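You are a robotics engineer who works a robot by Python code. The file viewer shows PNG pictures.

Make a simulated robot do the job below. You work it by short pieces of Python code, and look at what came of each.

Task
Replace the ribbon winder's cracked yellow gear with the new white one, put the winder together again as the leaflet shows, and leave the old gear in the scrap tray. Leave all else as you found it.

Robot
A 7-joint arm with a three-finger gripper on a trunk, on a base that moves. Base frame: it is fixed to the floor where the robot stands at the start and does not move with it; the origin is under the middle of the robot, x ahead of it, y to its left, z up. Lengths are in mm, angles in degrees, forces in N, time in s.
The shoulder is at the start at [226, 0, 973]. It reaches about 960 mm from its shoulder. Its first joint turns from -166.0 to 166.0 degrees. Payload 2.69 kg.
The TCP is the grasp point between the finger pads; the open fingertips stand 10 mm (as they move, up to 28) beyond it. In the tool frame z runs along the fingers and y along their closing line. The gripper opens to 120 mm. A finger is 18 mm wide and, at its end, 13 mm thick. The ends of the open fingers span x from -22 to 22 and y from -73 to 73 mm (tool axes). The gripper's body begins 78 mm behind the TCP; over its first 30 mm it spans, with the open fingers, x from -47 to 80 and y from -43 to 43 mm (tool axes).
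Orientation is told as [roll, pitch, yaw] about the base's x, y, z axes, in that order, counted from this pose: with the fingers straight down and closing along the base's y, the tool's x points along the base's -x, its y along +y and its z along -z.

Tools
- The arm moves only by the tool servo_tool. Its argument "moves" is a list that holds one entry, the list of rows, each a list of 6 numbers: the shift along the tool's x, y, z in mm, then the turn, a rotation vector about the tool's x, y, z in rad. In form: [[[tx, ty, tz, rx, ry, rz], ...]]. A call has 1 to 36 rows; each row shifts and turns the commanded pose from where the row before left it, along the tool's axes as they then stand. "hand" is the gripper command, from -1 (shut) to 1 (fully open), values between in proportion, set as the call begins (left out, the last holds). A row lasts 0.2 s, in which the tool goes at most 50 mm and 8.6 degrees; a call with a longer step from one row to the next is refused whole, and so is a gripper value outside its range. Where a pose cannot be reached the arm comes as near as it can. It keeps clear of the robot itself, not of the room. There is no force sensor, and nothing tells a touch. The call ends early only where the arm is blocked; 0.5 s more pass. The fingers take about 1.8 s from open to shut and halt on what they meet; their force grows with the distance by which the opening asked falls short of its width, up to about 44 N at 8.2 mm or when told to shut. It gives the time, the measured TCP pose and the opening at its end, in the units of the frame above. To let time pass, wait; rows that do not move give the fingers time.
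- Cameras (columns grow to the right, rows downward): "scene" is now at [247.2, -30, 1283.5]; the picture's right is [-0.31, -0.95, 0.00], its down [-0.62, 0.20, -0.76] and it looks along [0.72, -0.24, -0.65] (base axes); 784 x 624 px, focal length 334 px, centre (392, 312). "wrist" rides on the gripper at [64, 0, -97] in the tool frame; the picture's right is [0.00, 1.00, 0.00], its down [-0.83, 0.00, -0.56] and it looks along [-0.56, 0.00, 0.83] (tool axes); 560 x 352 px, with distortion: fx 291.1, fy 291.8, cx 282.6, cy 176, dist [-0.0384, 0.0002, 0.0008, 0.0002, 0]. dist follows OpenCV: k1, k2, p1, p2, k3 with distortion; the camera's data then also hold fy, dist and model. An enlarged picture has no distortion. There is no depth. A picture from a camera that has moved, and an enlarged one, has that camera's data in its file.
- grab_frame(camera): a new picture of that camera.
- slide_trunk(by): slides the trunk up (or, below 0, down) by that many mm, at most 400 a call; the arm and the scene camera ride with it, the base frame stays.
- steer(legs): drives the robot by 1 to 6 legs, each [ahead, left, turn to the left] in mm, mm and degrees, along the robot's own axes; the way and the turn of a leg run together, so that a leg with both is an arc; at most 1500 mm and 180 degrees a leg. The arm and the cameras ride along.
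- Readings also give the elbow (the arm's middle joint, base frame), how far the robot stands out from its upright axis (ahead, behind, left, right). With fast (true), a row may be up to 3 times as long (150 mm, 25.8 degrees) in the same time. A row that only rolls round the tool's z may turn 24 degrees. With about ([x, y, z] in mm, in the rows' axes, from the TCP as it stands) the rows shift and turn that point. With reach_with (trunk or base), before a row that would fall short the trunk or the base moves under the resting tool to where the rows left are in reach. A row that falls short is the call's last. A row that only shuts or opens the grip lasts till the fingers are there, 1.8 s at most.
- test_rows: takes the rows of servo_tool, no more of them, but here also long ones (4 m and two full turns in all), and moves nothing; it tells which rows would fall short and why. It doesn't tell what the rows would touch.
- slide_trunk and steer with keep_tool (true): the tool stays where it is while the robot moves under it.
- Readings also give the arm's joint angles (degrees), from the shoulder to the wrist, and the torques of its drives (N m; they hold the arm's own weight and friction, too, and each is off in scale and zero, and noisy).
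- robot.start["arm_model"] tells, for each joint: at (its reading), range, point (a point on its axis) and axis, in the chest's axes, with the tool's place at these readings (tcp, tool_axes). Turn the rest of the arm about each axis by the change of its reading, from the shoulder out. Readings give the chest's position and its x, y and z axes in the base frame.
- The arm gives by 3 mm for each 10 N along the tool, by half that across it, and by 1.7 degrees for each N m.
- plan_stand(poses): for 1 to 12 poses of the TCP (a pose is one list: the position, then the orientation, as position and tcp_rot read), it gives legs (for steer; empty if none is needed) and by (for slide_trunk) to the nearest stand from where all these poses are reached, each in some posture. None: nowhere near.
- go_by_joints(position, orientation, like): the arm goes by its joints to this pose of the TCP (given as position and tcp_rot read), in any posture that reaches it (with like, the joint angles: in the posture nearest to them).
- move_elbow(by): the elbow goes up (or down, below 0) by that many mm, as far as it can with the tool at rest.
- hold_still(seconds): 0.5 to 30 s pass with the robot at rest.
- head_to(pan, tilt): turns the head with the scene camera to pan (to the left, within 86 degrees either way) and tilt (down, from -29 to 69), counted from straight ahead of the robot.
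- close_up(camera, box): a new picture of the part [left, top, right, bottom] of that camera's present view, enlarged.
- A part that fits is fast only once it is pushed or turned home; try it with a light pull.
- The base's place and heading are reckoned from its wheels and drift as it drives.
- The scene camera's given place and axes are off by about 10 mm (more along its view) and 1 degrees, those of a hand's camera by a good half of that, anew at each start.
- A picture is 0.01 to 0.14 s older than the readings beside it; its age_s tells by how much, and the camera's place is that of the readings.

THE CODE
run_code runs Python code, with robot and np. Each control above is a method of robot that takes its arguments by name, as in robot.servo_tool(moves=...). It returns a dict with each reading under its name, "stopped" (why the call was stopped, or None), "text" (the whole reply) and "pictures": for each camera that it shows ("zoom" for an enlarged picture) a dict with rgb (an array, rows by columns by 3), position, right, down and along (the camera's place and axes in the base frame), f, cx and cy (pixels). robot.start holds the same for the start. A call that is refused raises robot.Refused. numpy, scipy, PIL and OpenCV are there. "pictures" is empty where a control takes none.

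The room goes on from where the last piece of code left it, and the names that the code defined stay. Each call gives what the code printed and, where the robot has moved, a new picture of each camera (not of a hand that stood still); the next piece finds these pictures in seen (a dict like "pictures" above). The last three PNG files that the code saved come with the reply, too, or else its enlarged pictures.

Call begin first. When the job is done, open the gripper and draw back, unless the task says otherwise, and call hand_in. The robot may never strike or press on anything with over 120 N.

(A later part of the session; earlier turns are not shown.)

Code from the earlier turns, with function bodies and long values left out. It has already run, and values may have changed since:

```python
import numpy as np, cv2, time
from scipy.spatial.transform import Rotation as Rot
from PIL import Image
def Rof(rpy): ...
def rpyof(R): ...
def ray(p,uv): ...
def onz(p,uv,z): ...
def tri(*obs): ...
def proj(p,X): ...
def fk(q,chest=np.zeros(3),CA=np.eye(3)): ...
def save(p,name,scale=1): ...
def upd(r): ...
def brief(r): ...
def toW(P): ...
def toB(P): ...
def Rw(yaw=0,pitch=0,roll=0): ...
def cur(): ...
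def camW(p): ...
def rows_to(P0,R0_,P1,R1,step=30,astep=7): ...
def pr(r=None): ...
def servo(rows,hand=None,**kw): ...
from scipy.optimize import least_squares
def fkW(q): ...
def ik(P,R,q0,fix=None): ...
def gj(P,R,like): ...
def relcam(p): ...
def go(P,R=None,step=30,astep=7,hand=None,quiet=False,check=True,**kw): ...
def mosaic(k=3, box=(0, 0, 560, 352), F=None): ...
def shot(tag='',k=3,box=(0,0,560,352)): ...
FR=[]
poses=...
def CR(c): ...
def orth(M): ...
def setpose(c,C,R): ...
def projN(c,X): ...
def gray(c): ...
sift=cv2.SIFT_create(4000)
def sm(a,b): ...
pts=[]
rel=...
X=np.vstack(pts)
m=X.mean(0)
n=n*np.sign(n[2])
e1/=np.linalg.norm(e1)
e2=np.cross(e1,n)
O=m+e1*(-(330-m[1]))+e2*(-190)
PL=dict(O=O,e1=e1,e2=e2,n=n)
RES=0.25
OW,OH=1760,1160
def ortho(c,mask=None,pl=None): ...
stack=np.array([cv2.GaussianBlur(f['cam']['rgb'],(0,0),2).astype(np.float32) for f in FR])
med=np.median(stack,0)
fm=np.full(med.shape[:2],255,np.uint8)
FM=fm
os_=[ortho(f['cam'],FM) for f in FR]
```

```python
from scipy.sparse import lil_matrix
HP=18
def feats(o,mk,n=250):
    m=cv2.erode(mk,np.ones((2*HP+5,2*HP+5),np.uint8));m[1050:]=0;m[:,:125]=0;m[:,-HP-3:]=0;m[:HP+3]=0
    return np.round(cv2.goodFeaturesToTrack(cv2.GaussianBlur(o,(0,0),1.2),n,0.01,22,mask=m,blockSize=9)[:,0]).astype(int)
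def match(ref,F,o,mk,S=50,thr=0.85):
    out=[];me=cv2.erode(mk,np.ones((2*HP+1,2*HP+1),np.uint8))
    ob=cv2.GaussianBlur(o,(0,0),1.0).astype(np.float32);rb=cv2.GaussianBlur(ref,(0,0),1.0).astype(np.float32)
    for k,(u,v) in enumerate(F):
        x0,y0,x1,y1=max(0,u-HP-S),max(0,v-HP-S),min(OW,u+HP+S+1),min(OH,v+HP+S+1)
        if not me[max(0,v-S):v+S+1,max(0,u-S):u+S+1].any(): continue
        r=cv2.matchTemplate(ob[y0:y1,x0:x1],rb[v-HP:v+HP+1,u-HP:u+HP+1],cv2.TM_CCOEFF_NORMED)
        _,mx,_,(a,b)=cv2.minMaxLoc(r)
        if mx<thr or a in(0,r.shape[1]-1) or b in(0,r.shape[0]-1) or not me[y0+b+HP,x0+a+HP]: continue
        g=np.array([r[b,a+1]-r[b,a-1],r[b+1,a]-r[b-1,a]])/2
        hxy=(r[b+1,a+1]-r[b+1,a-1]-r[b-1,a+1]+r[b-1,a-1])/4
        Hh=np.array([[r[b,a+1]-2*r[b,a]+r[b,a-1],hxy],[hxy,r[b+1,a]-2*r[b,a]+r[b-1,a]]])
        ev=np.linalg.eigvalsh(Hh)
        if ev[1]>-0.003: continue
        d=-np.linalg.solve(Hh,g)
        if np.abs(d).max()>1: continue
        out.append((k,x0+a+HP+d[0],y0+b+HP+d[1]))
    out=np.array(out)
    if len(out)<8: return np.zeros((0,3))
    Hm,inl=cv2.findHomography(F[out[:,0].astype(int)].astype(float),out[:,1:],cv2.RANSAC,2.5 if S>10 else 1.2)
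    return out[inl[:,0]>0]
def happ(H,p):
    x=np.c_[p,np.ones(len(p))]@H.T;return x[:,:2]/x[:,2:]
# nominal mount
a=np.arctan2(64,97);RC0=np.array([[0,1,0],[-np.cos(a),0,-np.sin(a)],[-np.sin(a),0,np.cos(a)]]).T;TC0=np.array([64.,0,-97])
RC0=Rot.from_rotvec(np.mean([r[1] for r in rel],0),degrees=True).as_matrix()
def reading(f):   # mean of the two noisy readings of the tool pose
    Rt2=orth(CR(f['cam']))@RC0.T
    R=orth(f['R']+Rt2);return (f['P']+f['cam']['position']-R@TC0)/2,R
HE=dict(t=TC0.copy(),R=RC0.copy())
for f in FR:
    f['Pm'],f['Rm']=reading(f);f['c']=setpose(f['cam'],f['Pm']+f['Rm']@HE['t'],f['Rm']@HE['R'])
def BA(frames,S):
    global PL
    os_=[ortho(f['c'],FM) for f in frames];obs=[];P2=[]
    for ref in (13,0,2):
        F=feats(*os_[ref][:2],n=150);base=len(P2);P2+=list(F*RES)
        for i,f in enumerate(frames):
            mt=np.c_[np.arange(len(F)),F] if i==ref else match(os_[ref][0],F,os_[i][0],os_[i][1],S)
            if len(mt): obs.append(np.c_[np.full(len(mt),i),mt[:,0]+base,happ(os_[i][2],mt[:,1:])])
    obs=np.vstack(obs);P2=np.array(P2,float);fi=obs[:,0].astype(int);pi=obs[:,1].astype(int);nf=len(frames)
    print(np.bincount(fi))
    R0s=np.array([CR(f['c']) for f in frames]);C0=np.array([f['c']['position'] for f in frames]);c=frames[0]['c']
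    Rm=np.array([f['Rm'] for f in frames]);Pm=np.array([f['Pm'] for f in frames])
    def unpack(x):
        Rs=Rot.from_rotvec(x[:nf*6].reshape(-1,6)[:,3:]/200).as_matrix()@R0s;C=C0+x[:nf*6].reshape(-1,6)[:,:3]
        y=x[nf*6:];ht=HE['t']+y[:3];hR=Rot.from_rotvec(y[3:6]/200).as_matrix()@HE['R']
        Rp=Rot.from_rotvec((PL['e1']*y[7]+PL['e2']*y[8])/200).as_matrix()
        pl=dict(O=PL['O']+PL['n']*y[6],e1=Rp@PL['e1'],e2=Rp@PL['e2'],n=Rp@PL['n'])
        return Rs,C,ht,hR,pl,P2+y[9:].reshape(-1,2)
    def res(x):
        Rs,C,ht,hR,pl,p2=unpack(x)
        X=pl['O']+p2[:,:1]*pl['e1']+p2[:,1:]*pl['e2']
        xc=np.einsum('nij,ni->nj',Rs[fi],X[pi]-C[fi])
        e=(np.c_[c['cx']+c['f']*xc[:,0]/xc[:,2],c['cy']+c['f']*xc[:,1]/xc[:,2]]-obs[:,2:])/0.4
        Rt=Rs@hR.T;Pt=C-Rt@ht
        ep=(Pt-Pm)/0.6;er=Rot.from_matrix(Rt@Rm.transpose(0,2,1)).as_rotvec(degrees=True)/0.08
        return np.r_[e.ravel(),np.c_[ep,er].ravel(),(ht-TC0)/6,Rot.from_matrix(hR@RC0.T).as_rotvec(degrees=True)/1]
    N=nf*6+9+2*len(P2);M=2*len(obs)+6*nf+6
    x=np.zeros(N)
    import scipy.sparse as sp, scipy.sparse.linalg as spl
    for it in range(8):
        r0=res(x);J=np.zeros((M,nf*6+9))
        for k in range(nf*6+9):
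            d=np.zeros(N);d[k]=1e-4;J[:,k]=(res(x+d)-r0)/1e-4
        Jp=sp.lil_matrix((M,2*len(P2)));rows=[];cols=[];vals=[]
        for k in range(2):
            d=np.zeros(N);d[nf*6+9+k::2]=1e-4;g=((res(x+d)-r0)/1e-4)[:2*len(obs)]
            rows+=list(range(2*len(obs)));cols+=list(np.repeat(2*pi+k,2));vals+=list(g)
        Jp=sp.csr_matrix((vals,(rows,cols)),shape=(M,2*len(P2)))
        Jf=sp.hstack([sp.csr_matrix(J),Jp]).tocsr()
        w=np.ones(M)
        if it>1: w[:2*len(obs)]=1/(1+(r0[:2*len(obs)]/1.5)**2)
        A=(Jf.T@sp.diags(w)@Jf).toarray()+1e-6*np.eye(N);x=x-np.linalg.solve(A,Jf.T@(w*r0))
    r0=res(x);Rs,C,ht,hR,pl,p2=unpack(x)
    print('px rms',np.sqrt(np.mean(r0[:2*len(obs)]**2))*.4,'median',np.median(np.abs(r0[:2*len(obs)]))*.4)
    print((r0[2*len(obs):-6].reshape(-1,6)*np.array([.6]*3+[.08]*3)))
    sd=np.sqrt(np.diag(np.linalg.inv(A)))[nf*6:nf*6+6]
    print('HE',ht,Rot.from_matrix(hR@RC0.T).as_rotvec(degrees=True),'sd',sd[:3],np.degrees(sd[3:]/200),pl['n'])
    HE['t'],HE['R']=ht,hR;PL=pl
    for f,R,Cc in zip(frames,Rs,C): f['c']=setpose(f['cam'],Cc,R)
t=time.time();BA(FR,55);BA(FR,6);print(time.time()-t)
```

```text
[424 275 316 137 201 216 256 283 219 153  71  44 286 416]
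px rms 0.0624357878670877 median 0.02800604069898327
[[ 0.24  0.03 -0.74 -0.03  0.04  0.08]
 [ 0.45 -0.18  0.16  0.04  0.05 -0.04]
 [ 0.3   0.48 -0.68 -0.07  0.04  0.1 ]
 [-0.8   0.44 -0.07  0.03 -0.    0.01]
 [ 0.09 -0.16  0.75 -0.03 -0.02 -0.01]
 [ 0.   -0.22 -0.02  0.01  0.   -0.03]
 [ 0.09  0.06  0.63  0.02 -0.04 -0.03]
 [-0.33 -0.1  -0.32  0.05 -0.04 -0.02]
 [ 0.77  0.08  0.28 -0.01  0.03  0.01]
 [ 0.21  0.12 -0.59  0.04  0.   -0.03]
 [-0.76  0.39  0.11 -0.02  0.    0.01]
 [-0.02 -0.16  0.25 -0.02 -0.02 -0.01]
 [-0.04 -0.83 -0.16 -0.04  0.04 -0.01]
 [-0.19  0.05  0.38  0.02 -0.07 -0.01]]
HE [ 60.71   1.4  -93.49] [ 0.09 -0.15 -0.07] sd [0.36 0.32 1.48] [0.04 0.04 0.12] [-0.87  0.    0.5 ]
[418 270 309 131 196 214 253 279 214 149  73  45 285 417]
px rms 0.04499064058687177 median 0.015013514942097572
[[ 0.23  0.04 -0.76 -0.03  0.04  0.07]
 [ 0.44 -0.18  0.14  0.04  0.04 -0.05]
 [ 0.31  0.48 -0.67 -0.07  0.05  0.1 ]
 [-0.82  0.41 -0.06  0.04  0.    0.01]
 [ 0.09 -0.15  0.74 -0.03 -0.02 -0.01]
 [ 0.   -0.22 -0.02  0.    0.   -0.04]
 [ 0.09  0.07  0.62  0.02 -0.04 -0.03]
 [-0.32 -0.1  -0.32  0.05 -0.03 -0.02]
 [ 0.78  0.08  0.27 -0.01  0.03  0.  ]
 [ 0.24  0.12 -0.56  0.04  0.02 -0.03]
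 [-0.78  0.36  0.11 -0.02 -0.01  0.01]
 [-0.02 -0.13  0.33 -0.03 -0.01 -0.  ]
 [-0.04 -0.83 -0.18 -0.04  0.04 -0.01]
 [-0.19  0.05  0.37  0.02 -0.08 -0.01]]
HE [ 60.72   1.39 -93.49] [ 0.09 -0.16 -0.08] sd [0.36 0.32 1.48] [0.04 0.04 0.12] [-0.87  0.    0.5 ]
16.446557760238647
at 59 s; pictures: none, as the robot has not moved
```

```python
# merged reference of the leaflet
acc=np.zeros((OH,OW));wt=np.zeros((OH,OW))
for i,f in enumerate(FR):
    if i in(9,10,11): continue
    o,mk,H=ortho(f['c'],FM);mk=mk.copy()
    if i==13: mk[930:,:900]=0
    w=np.minimum(cv2.distanceTransform(mk,cv2.DIST_L2,3),60);acc+=w*o;wt+=w
REF=(acc/np.maximum(wt,1e-6)).astype(np.uint8);REFM=(wt>3).astype(np.uint8)*255
RF=feats(REF,REFM,n=500);print(len(RF))
RX=PL['O']+RF[:,:1]*RES*PL['e1']+RF[:,1:]*RES*PL['e2']
def localize(f,verbose=True):
    f['Pm'],f['Rm']=reading(f);c=setpose(f['cam'],f['Pm']+f['Rm']@HE['t'],f['Rm']@HE['R']);n=0;rms=0
    for S in (24,5):
        o,mk,H=ortho(c);mt=match(REF,RF,o,mk,S,0.88)
        if len(mt)<10: n=0;break
        X=RX[mt[:,0].astype(int)];uv=happ(H,mt[:,1:]);C0,Rc=c['position'],CR(c)
        def mk_(x): return setpose(c,C0+x[:3],Rot.from_rotvec(x[3:]/200).as_matrix()@Rc)
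        def res(x):
            d=mk_(x);Rt=CR(d)@HE['R'].T
            return np.r_[((projN(d,X)-uv)/0.2).ravel(),(d['position']-Rt@HE['t']-f['Pm'])/0.7,Rot.from_matrix(Rt@f['Rm'].T).as_rotvec(degrees=True)/0.08]
        s=least_squares(res,np.zeros(6),loss='soft_l1');c=mk_(s.x);n=len(mt);rms=np.sqrt(np.mean(s.fun[:-6]**2))*.2
    f['c']=c;f['Rv']=CR(c)@HE['R'].T;f['Pv']=c['position']-f['Rv']@HE['t'];f['n']=n
    if verbose: print('  vis',f['Pv'],rpyof(f['Rv']),'n',n,'rms %.2f'%rms,'vis-read',f['Pv']-f['Pm'],'w',f['w'])
    return f
for f in FR:
    C=f['c']['position'].copy();localize(f,False);print(f['n'],f['c']['position']-C)
def samp(img,p):
    return cv2.remap(img,p[...,0].astype(np.float32),p[...,1].astype(np.float32),cv2.INTER_LINEAR,borderMode=cv2.BORDER_REPLICATE)
def edges(c,X,T,S,thr=4):
    if 'fl' not in c: c['fl']=cv2.GaussianBlur(np.sqrt(c['rgb'].astype(np.float32)*255),(0,0),0.8)
    p=projN(c,X);t=projN(c,X+T*0.05)-p;t/=np.linalg.norm(t,axis=1)[:,None]+1e-9;nn=np.c_[t[:,1],-t[:,0]]
    s=np.arange(-S-1,S+1.01,0.5)
    v=sum(samp(c['fl'],p[:,None]+nn[:,None]*s[None,:,None]+t[:,None]*k) for k in(-1.5,0,1.5))/3
    g=np.linalg.norm(v[:,2:]-v[:,:-2],axis=2);s=s[1:-1]
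    k=np.argmax((g*(1-0.4*(s/S)**2))[:,1:-1],1)+1;i=np.arange(len(p));a,b,d=g[i,k-1],g[i,k],g[i,k+1]
    off=s[k]+0.5*np.clip(0.5*(a-d)/np.minimum(a-2*b+d,-1e-6),-1,1)
    h,w=c['rgb'].shape[:2];ok=(b>thr)&(b>=a)&(b>=d)&(p[:,0]>S)&(p[:,0]<w-S)&(p[:,1]>S)&(p[:,1]<h-S)&(((X-c['position'])@c['along'])>10)
    return p+nn*off[:,None],nn,ok
def efit(cams,model,x0,free=None,Ss=(10,6,3,2),mask=None,verbose=True,thr=4,prior=None):
    x=np.array(x0,float);free=list(range(len(x))) if free is None else list(free)
    for S in Ss:
        D=[]
        for c in cams:
            X,T=model(x,c);q,nn,ok=edges(c,X,T,S,thr)
            if mask is not None:
                pi=np.clip(np.round(q).astype(int),0,[mask.shape[1]-1,mask.shape[0]-1]);ok&=mask[pi[:,1],pi[:,0]]>0
            D.append((q,nn,ok))
        xs=x.copy()
        def res(y):
            z=xs.copy();z[free]=y
            e=[((projN(c,model(z,c)[0])-q)*nn).sum(1)[ok] for c,(q,nn,ok) in zip(cams,D)]
            if prior is not None: e.append(prior(z))
            return np.concatenate(e)
        s=least_squares(res,x[free],loss='cauchy',f_scale=max(0.4,S/5));x[free]=s.x
    inl=np.abs(s.fun)<1
    if verbose: print('   fit',x,'inl %d/%d of %d'%(inl.sum(),len(inl),len(X)*len(cams)),'rms %.2f'%np.sqrt(np.mean(s.fun[inl]**2)))
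    return x
def circ(cx,cy,z,r,a0=0,a1=360,n=72):
    a=np.radians(np.linspace(a0,a1,n,endpoint=(a1-a0)<360))
    return np.c_[cx+r*np.cos(a),cy+r*np.sin(a),np.full(n,z)],np.c_[-np.sin(a),np.cos(a),np.zeros(n)]
def seg(A,B,n=30):
    A=np.array(A,float);B=np.array(B,float);return A+np.linspace(0.02,0.98,n)[:,None]*(B-A),np.tile((B-A)/np.linalg.norm(B-A),(n,1))
def cat(*L): return np.vstack([l[0] for l in L]),np.vstack([l[1] for l in L])
mcirc=lambda x,c: circ(*x[:4])
def view(c,X,half=150,curves=(),scale=2,out=None):
    p=projN(c,X)[0] if len(X)==3 else np.array(X,float);x0,y0=int(p[0]-half),int(p[1]-half)
    M=np.array([[scale,0,-x0*scale],[0,scale,-y0*scale]],float)
    im=cv2.warpAffine(c['rgb'],M,(int(2*half*scale),)*2,flags=cv2.INTER_CUBIC)
    for k,cv in enumerate(curves):
        for u,v in (projN(c,cv[0] if isinstance(cv,tuple) else cv)-[x0,y0])*scale:
            if abs(u)<5000 and abs(v)<5000: cv2.circle(im,(int(round(u*4)),int(round(v*4))),4,[(0,255,0),(255,0,255),(0,255,255),(255,255,0)][k%4],-1,cv2.LINE_AA,2)
    if out: Image.fromarray(im).save(out)
    return im
def grid(ims,name,n=3):
    while len(ims)%n: ims=ims+[ims[0]*0]
    Image.fromarray(np.vstack([np.hstack(ims[i:i+n]) for i in range(0,len(ims),n)])).save(name)
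c0,c9,c10=FR[0]['c'],FR[9]['c'],FR[10]['c']
for n,o in dict(nutR=[(c0,(456,444)),(c9,(845,786)),(c10,(843,494))],roller=[(c0,(596,494)),(c9,(845,733)),(c10,(843,356))],capS=[(c0,(774,533)),(c9,(846,631)),(c10,(844,90))],capC=[(c0,(1110,481)),(c9,(850,163))],knob=[(c0,(1158,388)),(c9,(612,168))],cw=[(c0,(1084,535)),(c9,(1000,150))],baseFR=[(c0,(389,246)),(c9,(733,730)),(c10,(707,477))],covFR=[(c0,(387,342)),(c9,(767,784)),(c10,(746,516))],idler=[(c0,(905,405)),(c9,(848,372))],wg=[(c9,(641,1044)),(c10,(607,908))],matFR=[(c9,(425,1045)),(c10,(368,927))]).items(): print(n,*tri(*o))
```

```text
337
312 [ 0.    0.01 -0.  ]
170 [0.02 0.01 0.03]
180 [ 0.   -0.    0.01]
85 [-0.01  0.03 -0.08]
117 [ 0.02  0.02 -0.01]
153 [ 0.01 -0.01 -0.  ]
163 [0.02 0.01 0.03]
178 [-0.08 -0.02 -0.03]
140 [ 0.04 -0.    0.03]
99 [ 0.01  0.   -0.01]
65 [-0.1  -0.01 -0.04]
24 [0.02 0.02 0.03]
193 [-0.01 -0.   -0.01]
281 [-0.02 -0.01 -0.03]
nutR [791.74  84.23 864.65] [0.41 0.51 0.13]
roller [791.87 130.32 885.3 ] [0.13 0.19 0.14]
capS [791.88 181.15 900.87] [0.78 0.97 0.58]
capC [792.35 276.26 877.91] [0.27 0.27]
knob [750.4  276.96 889.51] [0.37 0.37]
cw [822.15 276.72 870.37] [0.42 0.42]
baseFR [749.77  64.75 823.3 ] [0.17 0.33 0.3 ]
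covFR [764.8   68.83 851.41] [0.26 0.21 0.08]
idler [792.2  218.75 843.48] [0.27 0.27]
wg [ 691.5  -141.15  836.64] [0.17 0.17]
matFR [ 553.11 -211.33  803.82] [0.27 0.27]
at 59 s; pictures: none, as the robot has not moved
```

```python
CS=[f['c'] for f in FR]
G={}
def fc(n,x0,cams=CS,model=mcirc,**k):
    print(n,end='');G[n]=efit(cams,model,x0,mask=FM,**k);return G[n]
def far(x,c,half=80,n=40):  # arc on the side away from the camera
    a=np.degrees(np.arctan2(x[1]-c['position'][1],x[0]-c['position'][0]));return circ(*x[:4],a-half,a+half,n)
def near(x,c,half=70,n=40):
    a=np.degrees(np.arctan2(x[1]-c['position'][1],x[0]-c['position'][0]))+180;return circ(*x[:4],a-half,a+half,n)
def poly(cx,cy,z,r,a0,N=12,n=6):
    v=[np.array([cx+r*np.cos(np.radians(a0+360*k/N)),cy+r*np.sin(np.radians(a0+360*k/N)),z]) for k in range(N+1)]
    return cat(*[seg(v[k]*.85+v[k+1]*.15,v[k]*.15+v[k+1]*.85,n) for k in range(N)])
fc('rollerTop',[791.9,130.3,885.3,8.5]);fc('rollerHole',[791.9,130.3,885.3,3.2],Ss=(5,3,2))
fc('spoolTop',[791.9,181.1,885,25.5],Ss=(14,8,4,2))
fc('nutRhole',[791.8,84.2,864.6,3.3],Ss=(4,3,2))
fc('nutRtop',[791.8,84.2,864.6,13.3],model=far)
fc('capStop',[791.9,181.1,901,8.8],Ss=(5,3,2),thr=2)
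fc('capCtop',[792.2,276.2,878,8.8],Ss=(5,3,2),thr=2)
fc('capSsh',[791.9,181.1,898,12],model=far);fc('capCsh',[792.2,276.2,875,12],model=far)
print(onz(FR[3]['c'],(1200,400),864.6))
ims=[]
for i in(0,1,9): ims.append(view(CS[i],[792,181,880],150,[mcirc(G[k],0) for k in('spoolTop','capStop','capSsh')],1.8))
for i in(0,2,10): ims.append(view(CS[i],[792,107,870],150,[mcirc(G[k],0) for k in('rollerTop','rollerHole','nutRhole','nutRtop')],1.8))
grid(ims,'v.png')
save(FR[3]['c'],'m1.png')
```

```text
rollerTop   fit [791.74 130.42 885.42   8.93] inl 844/849 of 1008 rms 0.32
rollerHole   fit [791.84 130.33 885.43   3.29] inl 879/881 of 1008 rms 0.20
spoolTop   fit [792.1  181.03 886.59  28.02] inl 600/708 of 1008 rms 0.41
nutRhole   fit [791.66  84.44 865.32   3.26] inl 599/645 of 1008 rms 0.31
nutRtop   fit [791.65  84.42 865.05  13.66] inl 355/367 of 560 rms 0.37
capStop   fit [792.07 181.21 902.42   9.52] inl 512/584 of 1008 rms 0.39
capCtop   fit [792.45 276.02 880.36   9.58] inl 437/472 of 1008 rms 0.36
capSsh   fit [792.1  181.19 899.45  13.28] inl 406/421 of 560 rms 0.31
capCsh   fit [790.55 276.3  881.    11.24] inl 147/190 of 560 rms 0.43
[783.44 401.03 864.6 ]
at 59 s; pictures: v.png, m1.png
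```

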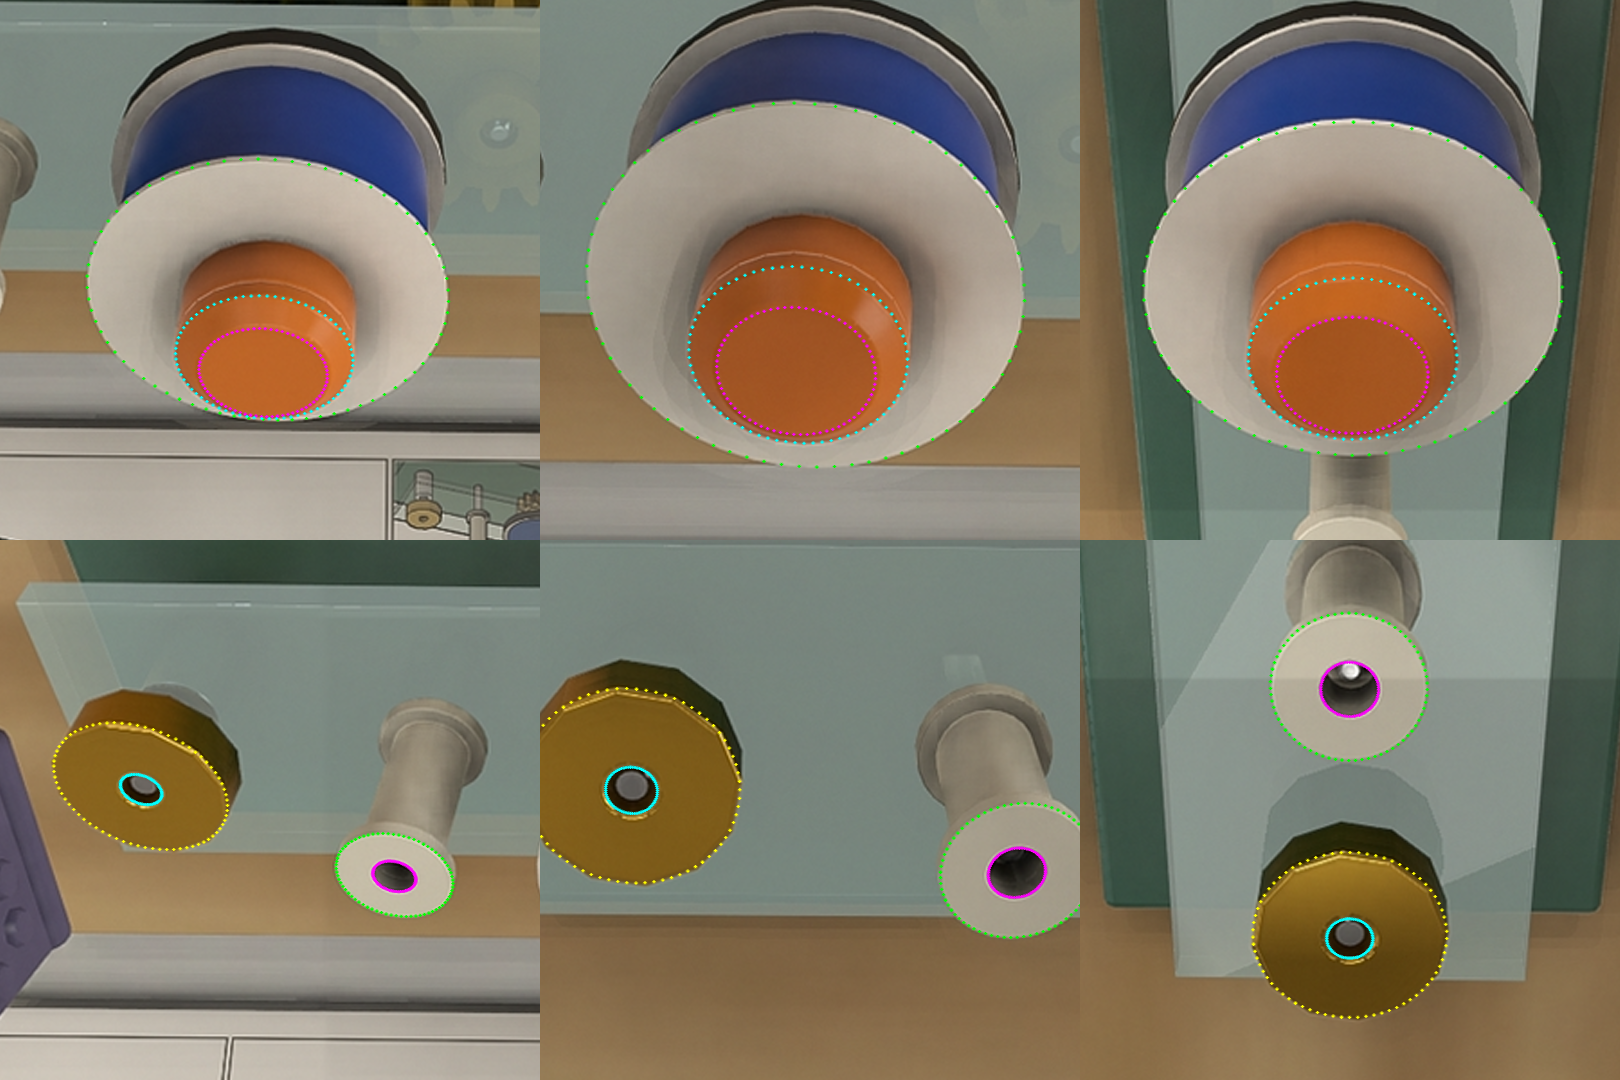

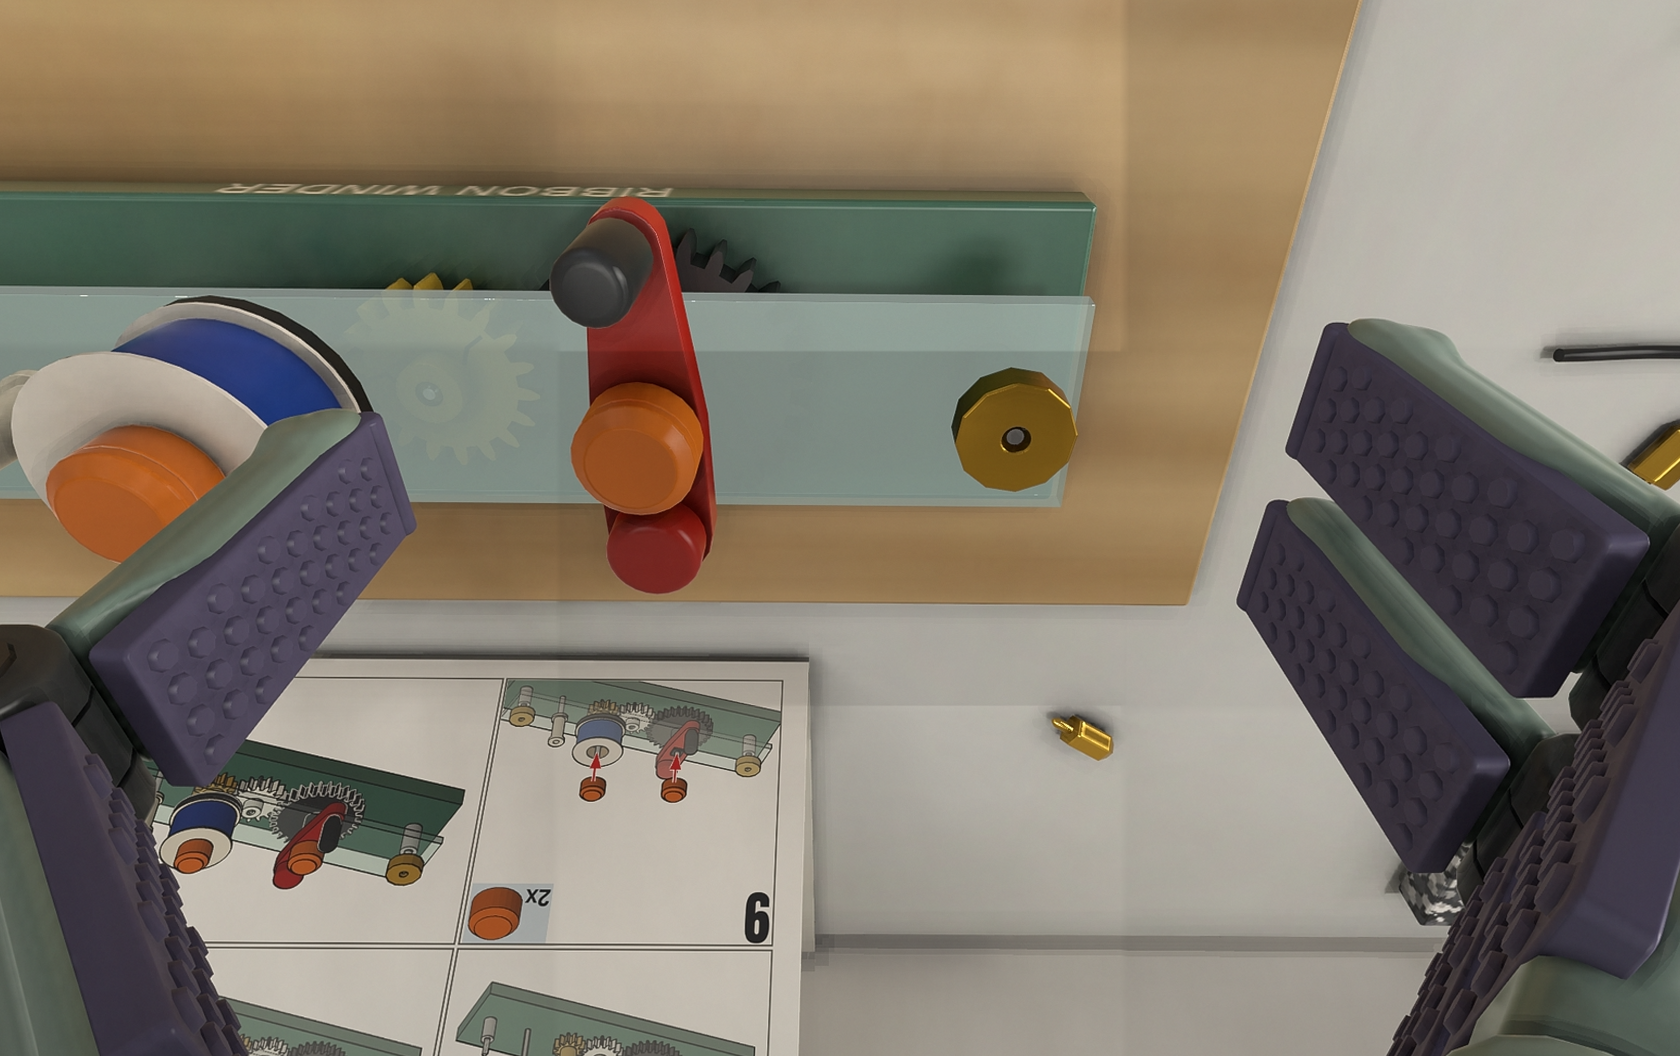

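```python
fc('nutLhole',[*onz(CS[3],(1016,438),865.3),3.26],cams=[CS[3]],free=[0,1],Ss=(5,3,2))
fc('nutLtop',[*G['nutLhole'][:3],13.66],cams=[CS[3]],free=[0,1],Ss=(5,3,2),model=far)
def rectpts(x):
    cx,cy,z,hx,hy,a=x[:6];Rr=Rot.from_euler('z',a,degrees=True).as_matrix()
    return [np.array([cx,cy,z])+Rr@np.array([sx*hx,sy*hy,0]) for sx,sy in((-1,-1),(-1,1),(1,1),(1,-1))]
def silbox(x,c):  # silhouette of a slab: x=cx,cy,ztop,hx,hy,ang,zbot
    t=rectpts(x);L=[]
    for k in range(4):
        A,B=t[k].copy(),t[(k+1)%4].copy();nn=(A+B)/2-np.array(x[:3])
        if (c['position']-A)@nn>0: A[2]=B[2]=x[6]
        L.append(seg(A,B,60 if k%2==0 else 20))
    return cat(*L)
fc('base',[792.2,227,823.3,42.4,162.4,-0.2,808],model=silbox,Ss=(10,6,3,2))
fc('cover',[792.2,227,853,27.4,158.4,-0.2,849],model=silbox,Ss=(8,5,3,2))
fc('rollerBot',[791.8,130.35,854,8.93],model=near,free=[2],Ss=(10,5,3,2))
fc('nutRbot',[791.66,84.43,854,13.66],model=near,free=[2],Ss=(10,5,3,2))
fc('platBot',[792.1,181.1,855,28],model=near,free=[2,3],Ss=(10,5,3,2))
fc('capSbot',[792.1,181.2,887,13.3],model=near,free=[2],Ss=(10,5,3,2))
fc('capCbot',[792.45,276.05,865,13.3],model=near,free=[2],Ss=(10,5,3,2))
print(tri((CS[3],(1188,604)),(CS[5],(1300,835))))
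def matm(x,c): return cat(seg([x[0],-190,x[1]],[x[0]+x[2],440,x[1]],100))
fc('matback',[896,806,0],model=matm,Ss=(20,10,5,3))
ims=[]
for i in(0,2,10,3,9,13): ims.append(view(CS[i],[792,107,850] if i not in(3,9) else [792,350 if i==3 else 200,850],200,[silbox(G['base'],CS[i]),silbox(G['cover'],CS[i])]+[near(G[k],CS[i]) for k in('rollerBot','nutRbot','platBot','capSbot','capCbot')],1.4))
grid(ims,'v.png')
```

```text
nutLhole   fit [793.1  360.85 865.3    3.26] inl 68/68 of 72 rms 0.21
nutLtop   fit [793.   360.85 865.3   13.66] inl 31/32 of 40 rms 0.49
base   fit [792.24 227.31 823.    42.05 163.41  -0.27 811.05] inl 854/907 of 2240 rms 0.37
cover   fit [792.31 225.72 851.43  26.93 157.23  -0.28 845.69] inl 977/998 of 2240 rms 0.19
rollerBot   fit [791.8  130.35 855.08   8.93] inl 196/265 of 560 rms 0.46
nutRbot   fit [791.66  84.43 856.74  13.66] inl 366/387 of 560 rms 0.43
platBot   fit [792.1  181.1  853.32  27.63] inl 380/424 of 560 rms 0.45
capSbot   fit [792.1  181.2  887.69  13.3 ] inl 419/425 of 560 rms 0.34
capCbot   fit [792.45 276.05 865.46  13.3 ] inl 324/334 of 560 rms 0.41
(array([872.81, 432.4 , 818.09]), array([4.64, 4.64]))
matback   fit [884.49 807.61   3.06] inl 725/772 of 1400 rms 0.28
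at 59 s; pictures: v.png
```

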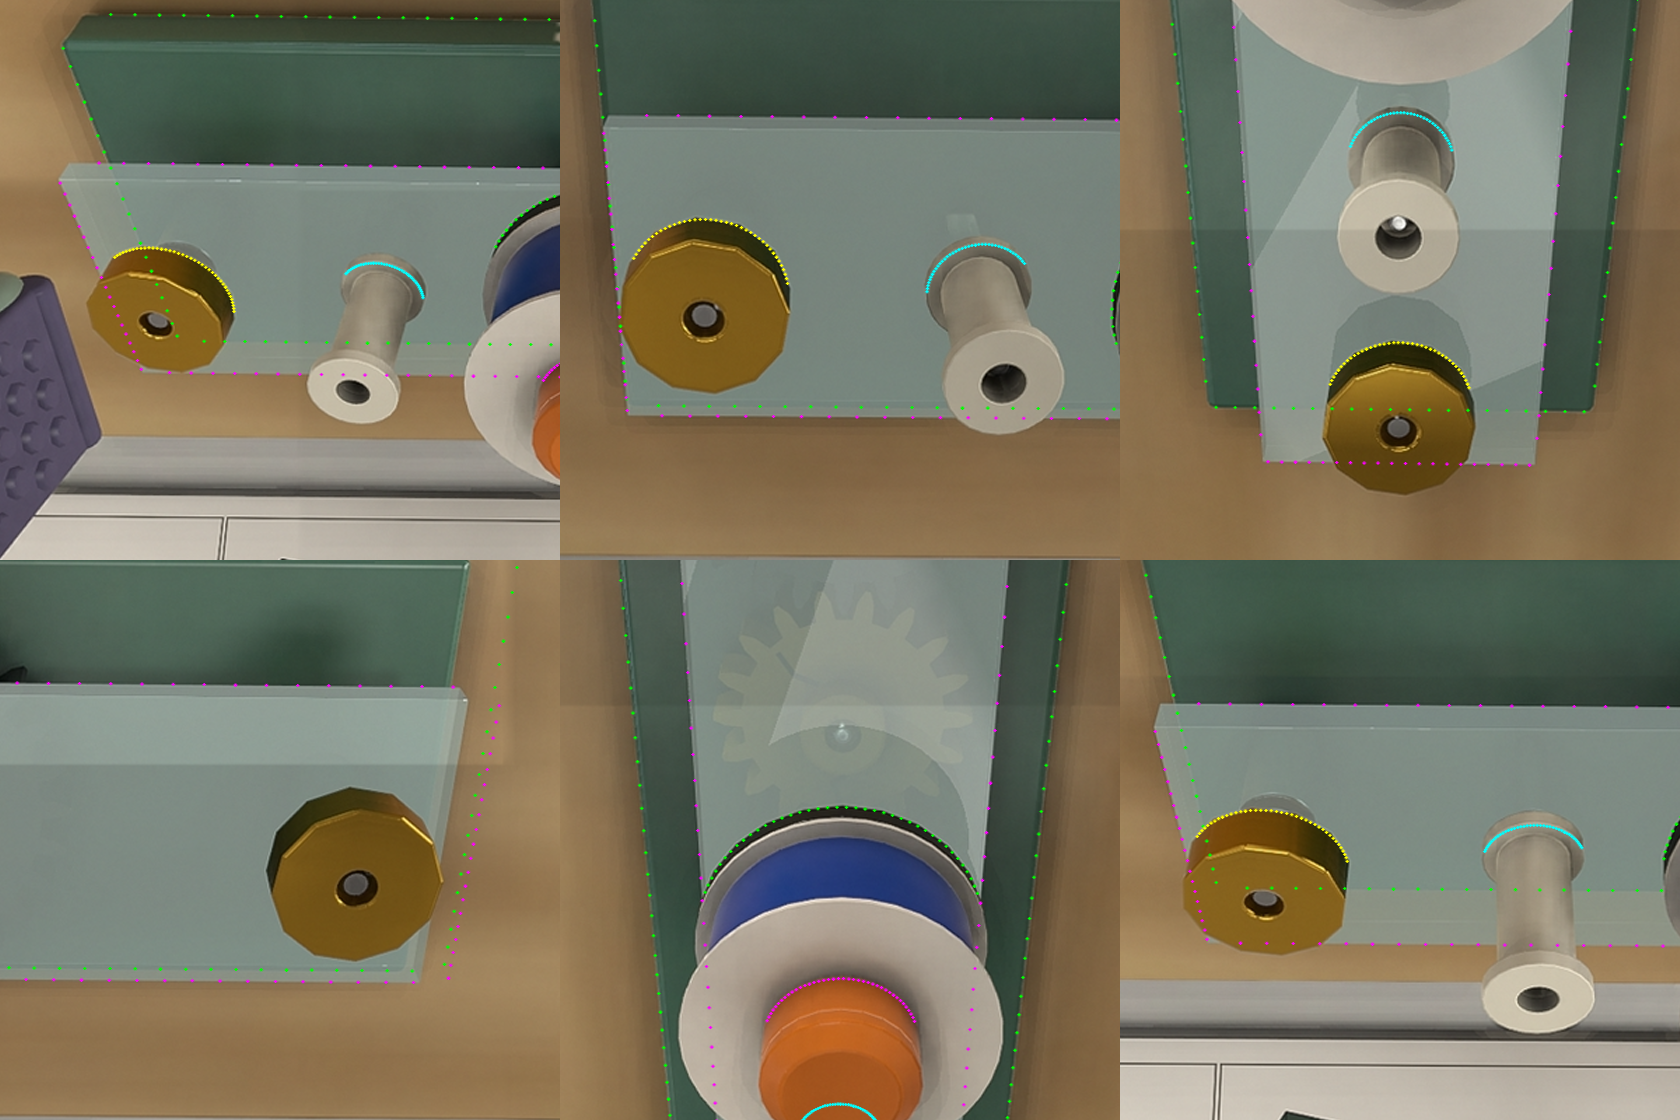

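```python
fc('base',[792.24,222.6,823,42.05,158.7,-0.27,811],model=silbox,Ss=(8,5,3,2))
fc('cover',[792.3,222.6,851.4,26.93,154.1,-0.28,845.7],model=silbox,Ss=(8,5,3,2))
def look(tag='',k=3,box=(0,0,560,352),verbose=True): return localize(shot(tag,k,box),verbose)
go([690,330,930],Rw(0,-25));go([695,330,865],Rw(0,-36));f=look();save(f['c'],'m1.png')
```

```text
base   fit [792.22 222.82 823.02  42.05 158.91  -0.26 811.04] inl 890/946 of 2240 rms 0.37
cover   fit [792.3  223.17 851.44  26.93 154.68  -0.28 845.69] inl 1032/1046 of 2240 rms 0.18
t 60.7 W [689.58 330.14 928.8 ] rpy [ -0.5 -24.9  -0.1] w 120.0 q [ 31.1 111.  -75.7 137.8 -89.   92.2 -70.9]
t 61.8 W [695.91 330.14 865.3 ] rpy [  0.7 -36.   -0.1] w 120.0 q [  26.5  107.1  -89.8  145.7 -111.6   93.7  -59.1]
  vis [694.88 329.17 865.07] [  0.72 -35.83  -0.1 ] n 135 rms 0.05 vis-read [-1.1  -0.37 -0.1 ] w 120.0
at 62 s; pictures: scene, wrist, m1.png
```

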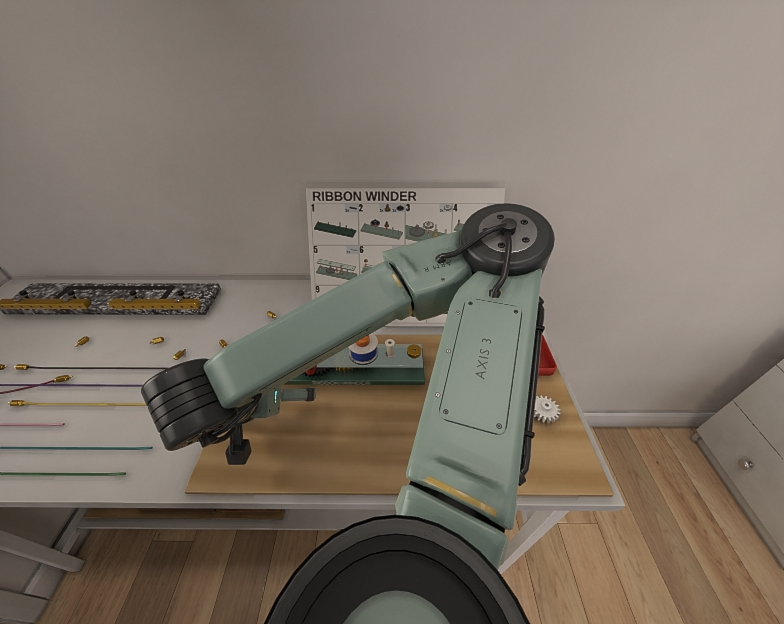

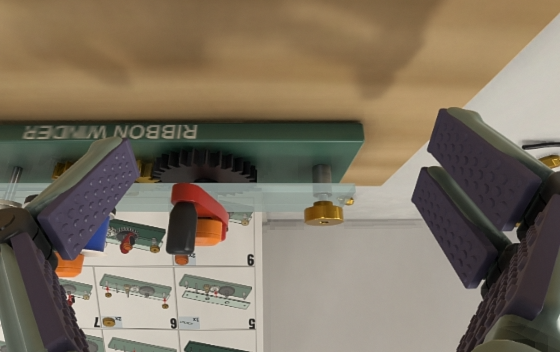

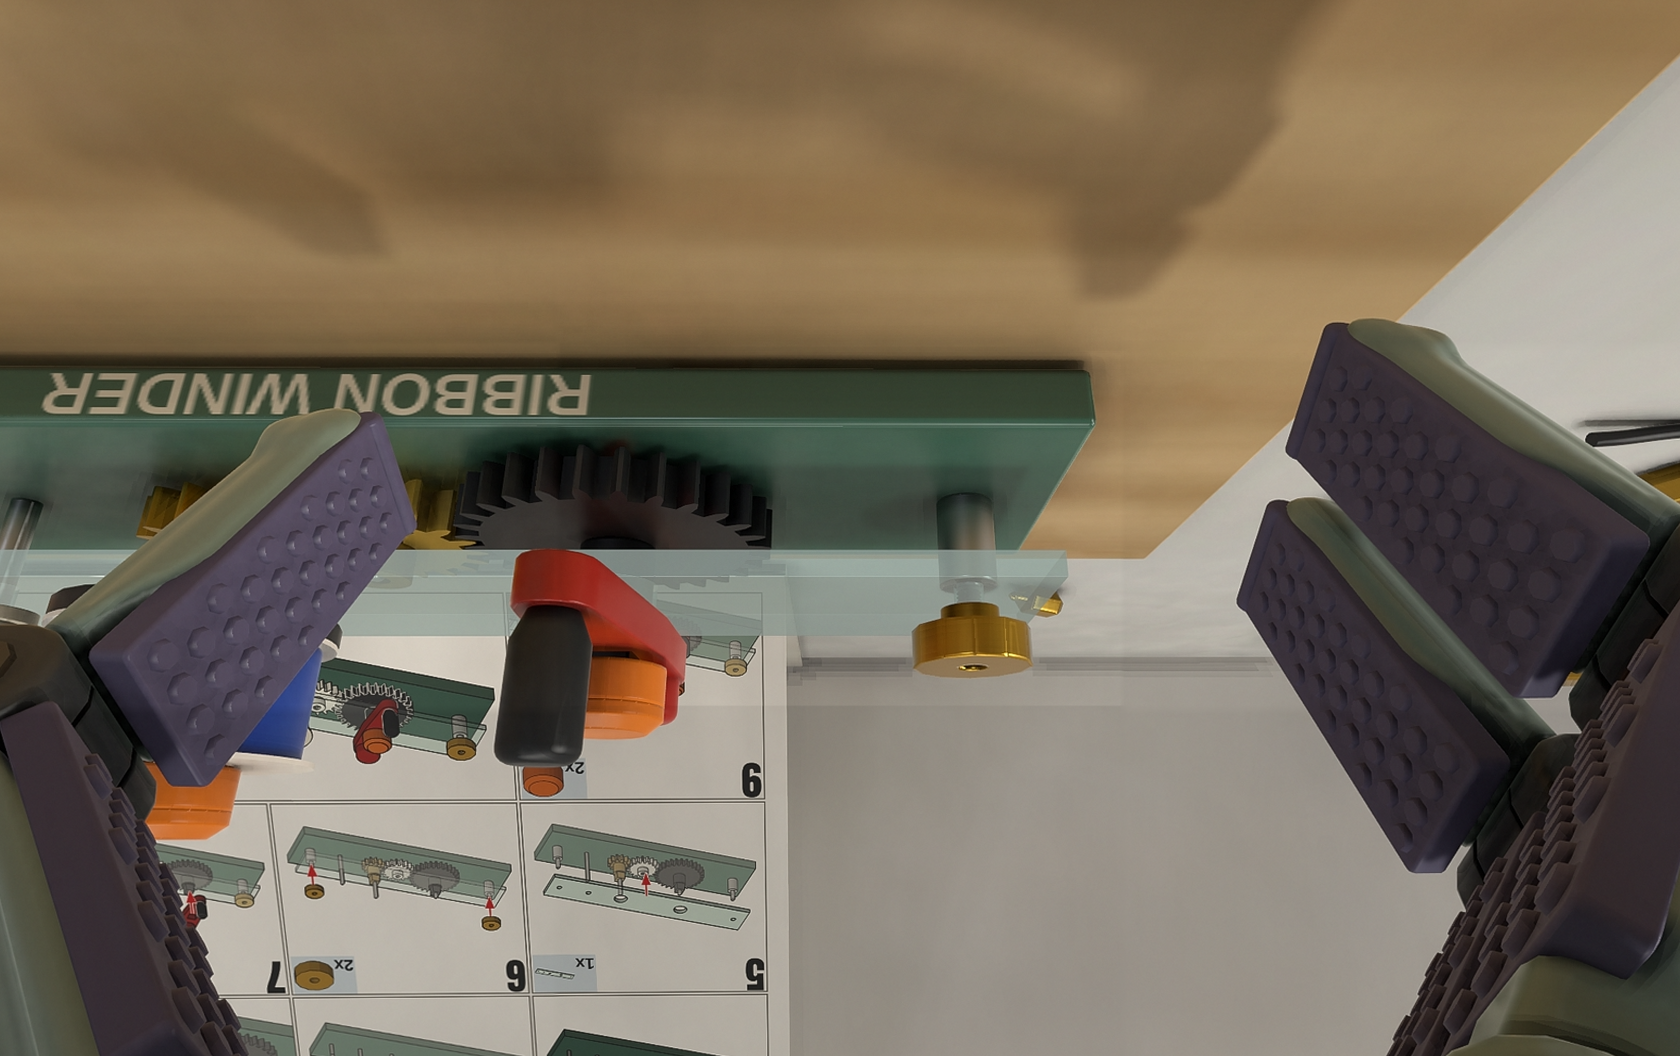

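```python
FLOW=f
go([690,330,930],Rw(0,-25),quiet=True);go([720,220,950],Rw(0))
def toolcam(c): return setpose(c,HE['t'],HE['R'])
def onx(c,uv,x):
    o,d=ray(c,uv);return o+d*(x-o[0])/d[0]
tc=toolcam(f['c'])
print(onx(tc,(380,414),9),onx(tc,(416,527),-9),onx(tc,(1325,327),22),onx(tc,(1287,455),4),onx(tc,(1268,503),-4),onx(tc,(1237,601),-22))
def hand(w,n=1):
    h=-1 if w<=0 else min(1,w/60-1)
    r=servo([[0.]*6]*n,hand=h);return r
FG={}
for w in (80,60,45,30,18,0):
    r=hand(w);pr(r);FG[w]=look('fing',verbose=True)
grid([cv2.resize(FG[w]['c']['rgb'],None,fx=.5,fy=.5,interpolation=cv2.INTER_AREA) for w in FG],'v.png',2)
```

```text
t 64.7 W [718.7  219.67 951.2 ] rpy [ 0.1 -0.1 -0.2] w 120.0 q [  50.   102.5  -70.   124.9  -68.2   98.5 -101. ]
[  9.   -59.57   9.31] [ -9.   -59.86   9.64] [22.   59.54  8.46] [ 4.   60.24  8.86] [-4.   60.16  9.51] [-22.    60.69  10.2 ]
t 65.6 W [718.83 219.62 951.2 ] rpy [-0.  -0.2 -0.2] w 79.8 q [  49.9  102.6  -70.   124.8  -68.2   98.6 -100.9]
  vis [719.56 218.29 950.9 ] [ 0.04 -0.06 -0.25] n 121 rms 0.04 vis-read [ 0.21 -0.87 -0.06] w 79.8
t 66.9 W [718.83 219.62 951.2 ] rpy [-0.  -0.2 -0.2] w 59.8 q [  49.9  102.6  -70.   124.8  -68.2   98.6 -100.9]
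  vis [719.57 218.29 950.93] [ 0.04 -0.05 -0.25] n 125 rms 0.04 vis-read [ 0.23 -0.86 -0.04] w 60.1
t 68.0 W [718.83 219.62 951.2 ] rpy [-0.  -0.2 -0.2] w 44.9 q [  49.9  102.6  -70.   124.8  -68.2   98.6 -100.9]
  vis [719.58 218.28 950.94] [ 0.04 -0.05 -0.25] n 125 rms 0.04 vis-read [ 0.23 -0.88 -0.03] w 44.9
t 69.2 W [718.83 219.62 951.2 ] rpy [-0.  -0.2 -0.2] w 29.4 q [  49.9  102.6  -70.   124.8  -68.2   98.6 -100.9]
  vis [719.57 218.28 950.95] [ 0.04 -0.05 -0.25] n 120 rms 0.04 vis-read [ 0.22 -0.88 -0.02] w 29.9
t 70.2 W [718.83 219.62 951.2 ] rpy [-0.  -0.2 -0.2] w 17.8 q [  49.9  102.6  -70.   124.8  -68.2   98.6 -100.9]
  vis [719.59 218.3  950.91] [ 0.04 -0.06 -0.25] n 110 rms 0.04 vis-read [ 0.24 -0.85 -0.06] w 17.8
t 71.3 W [718.83 219.62 951.2 ] rpy [-0.  -0.2 -0.2] w 0.0 q [  49.9  102.6  -70.   124.8  -68.2   98.6 -100.9]
  vis [719.59 218.3  950.93] [ 0.04 -0.05 -0.25] n 90 rms 0.05 vis-read [ 0.24 -0.86 -0.04] w 0.0
at 72 s; pictures: scene, wrist, v.png
```

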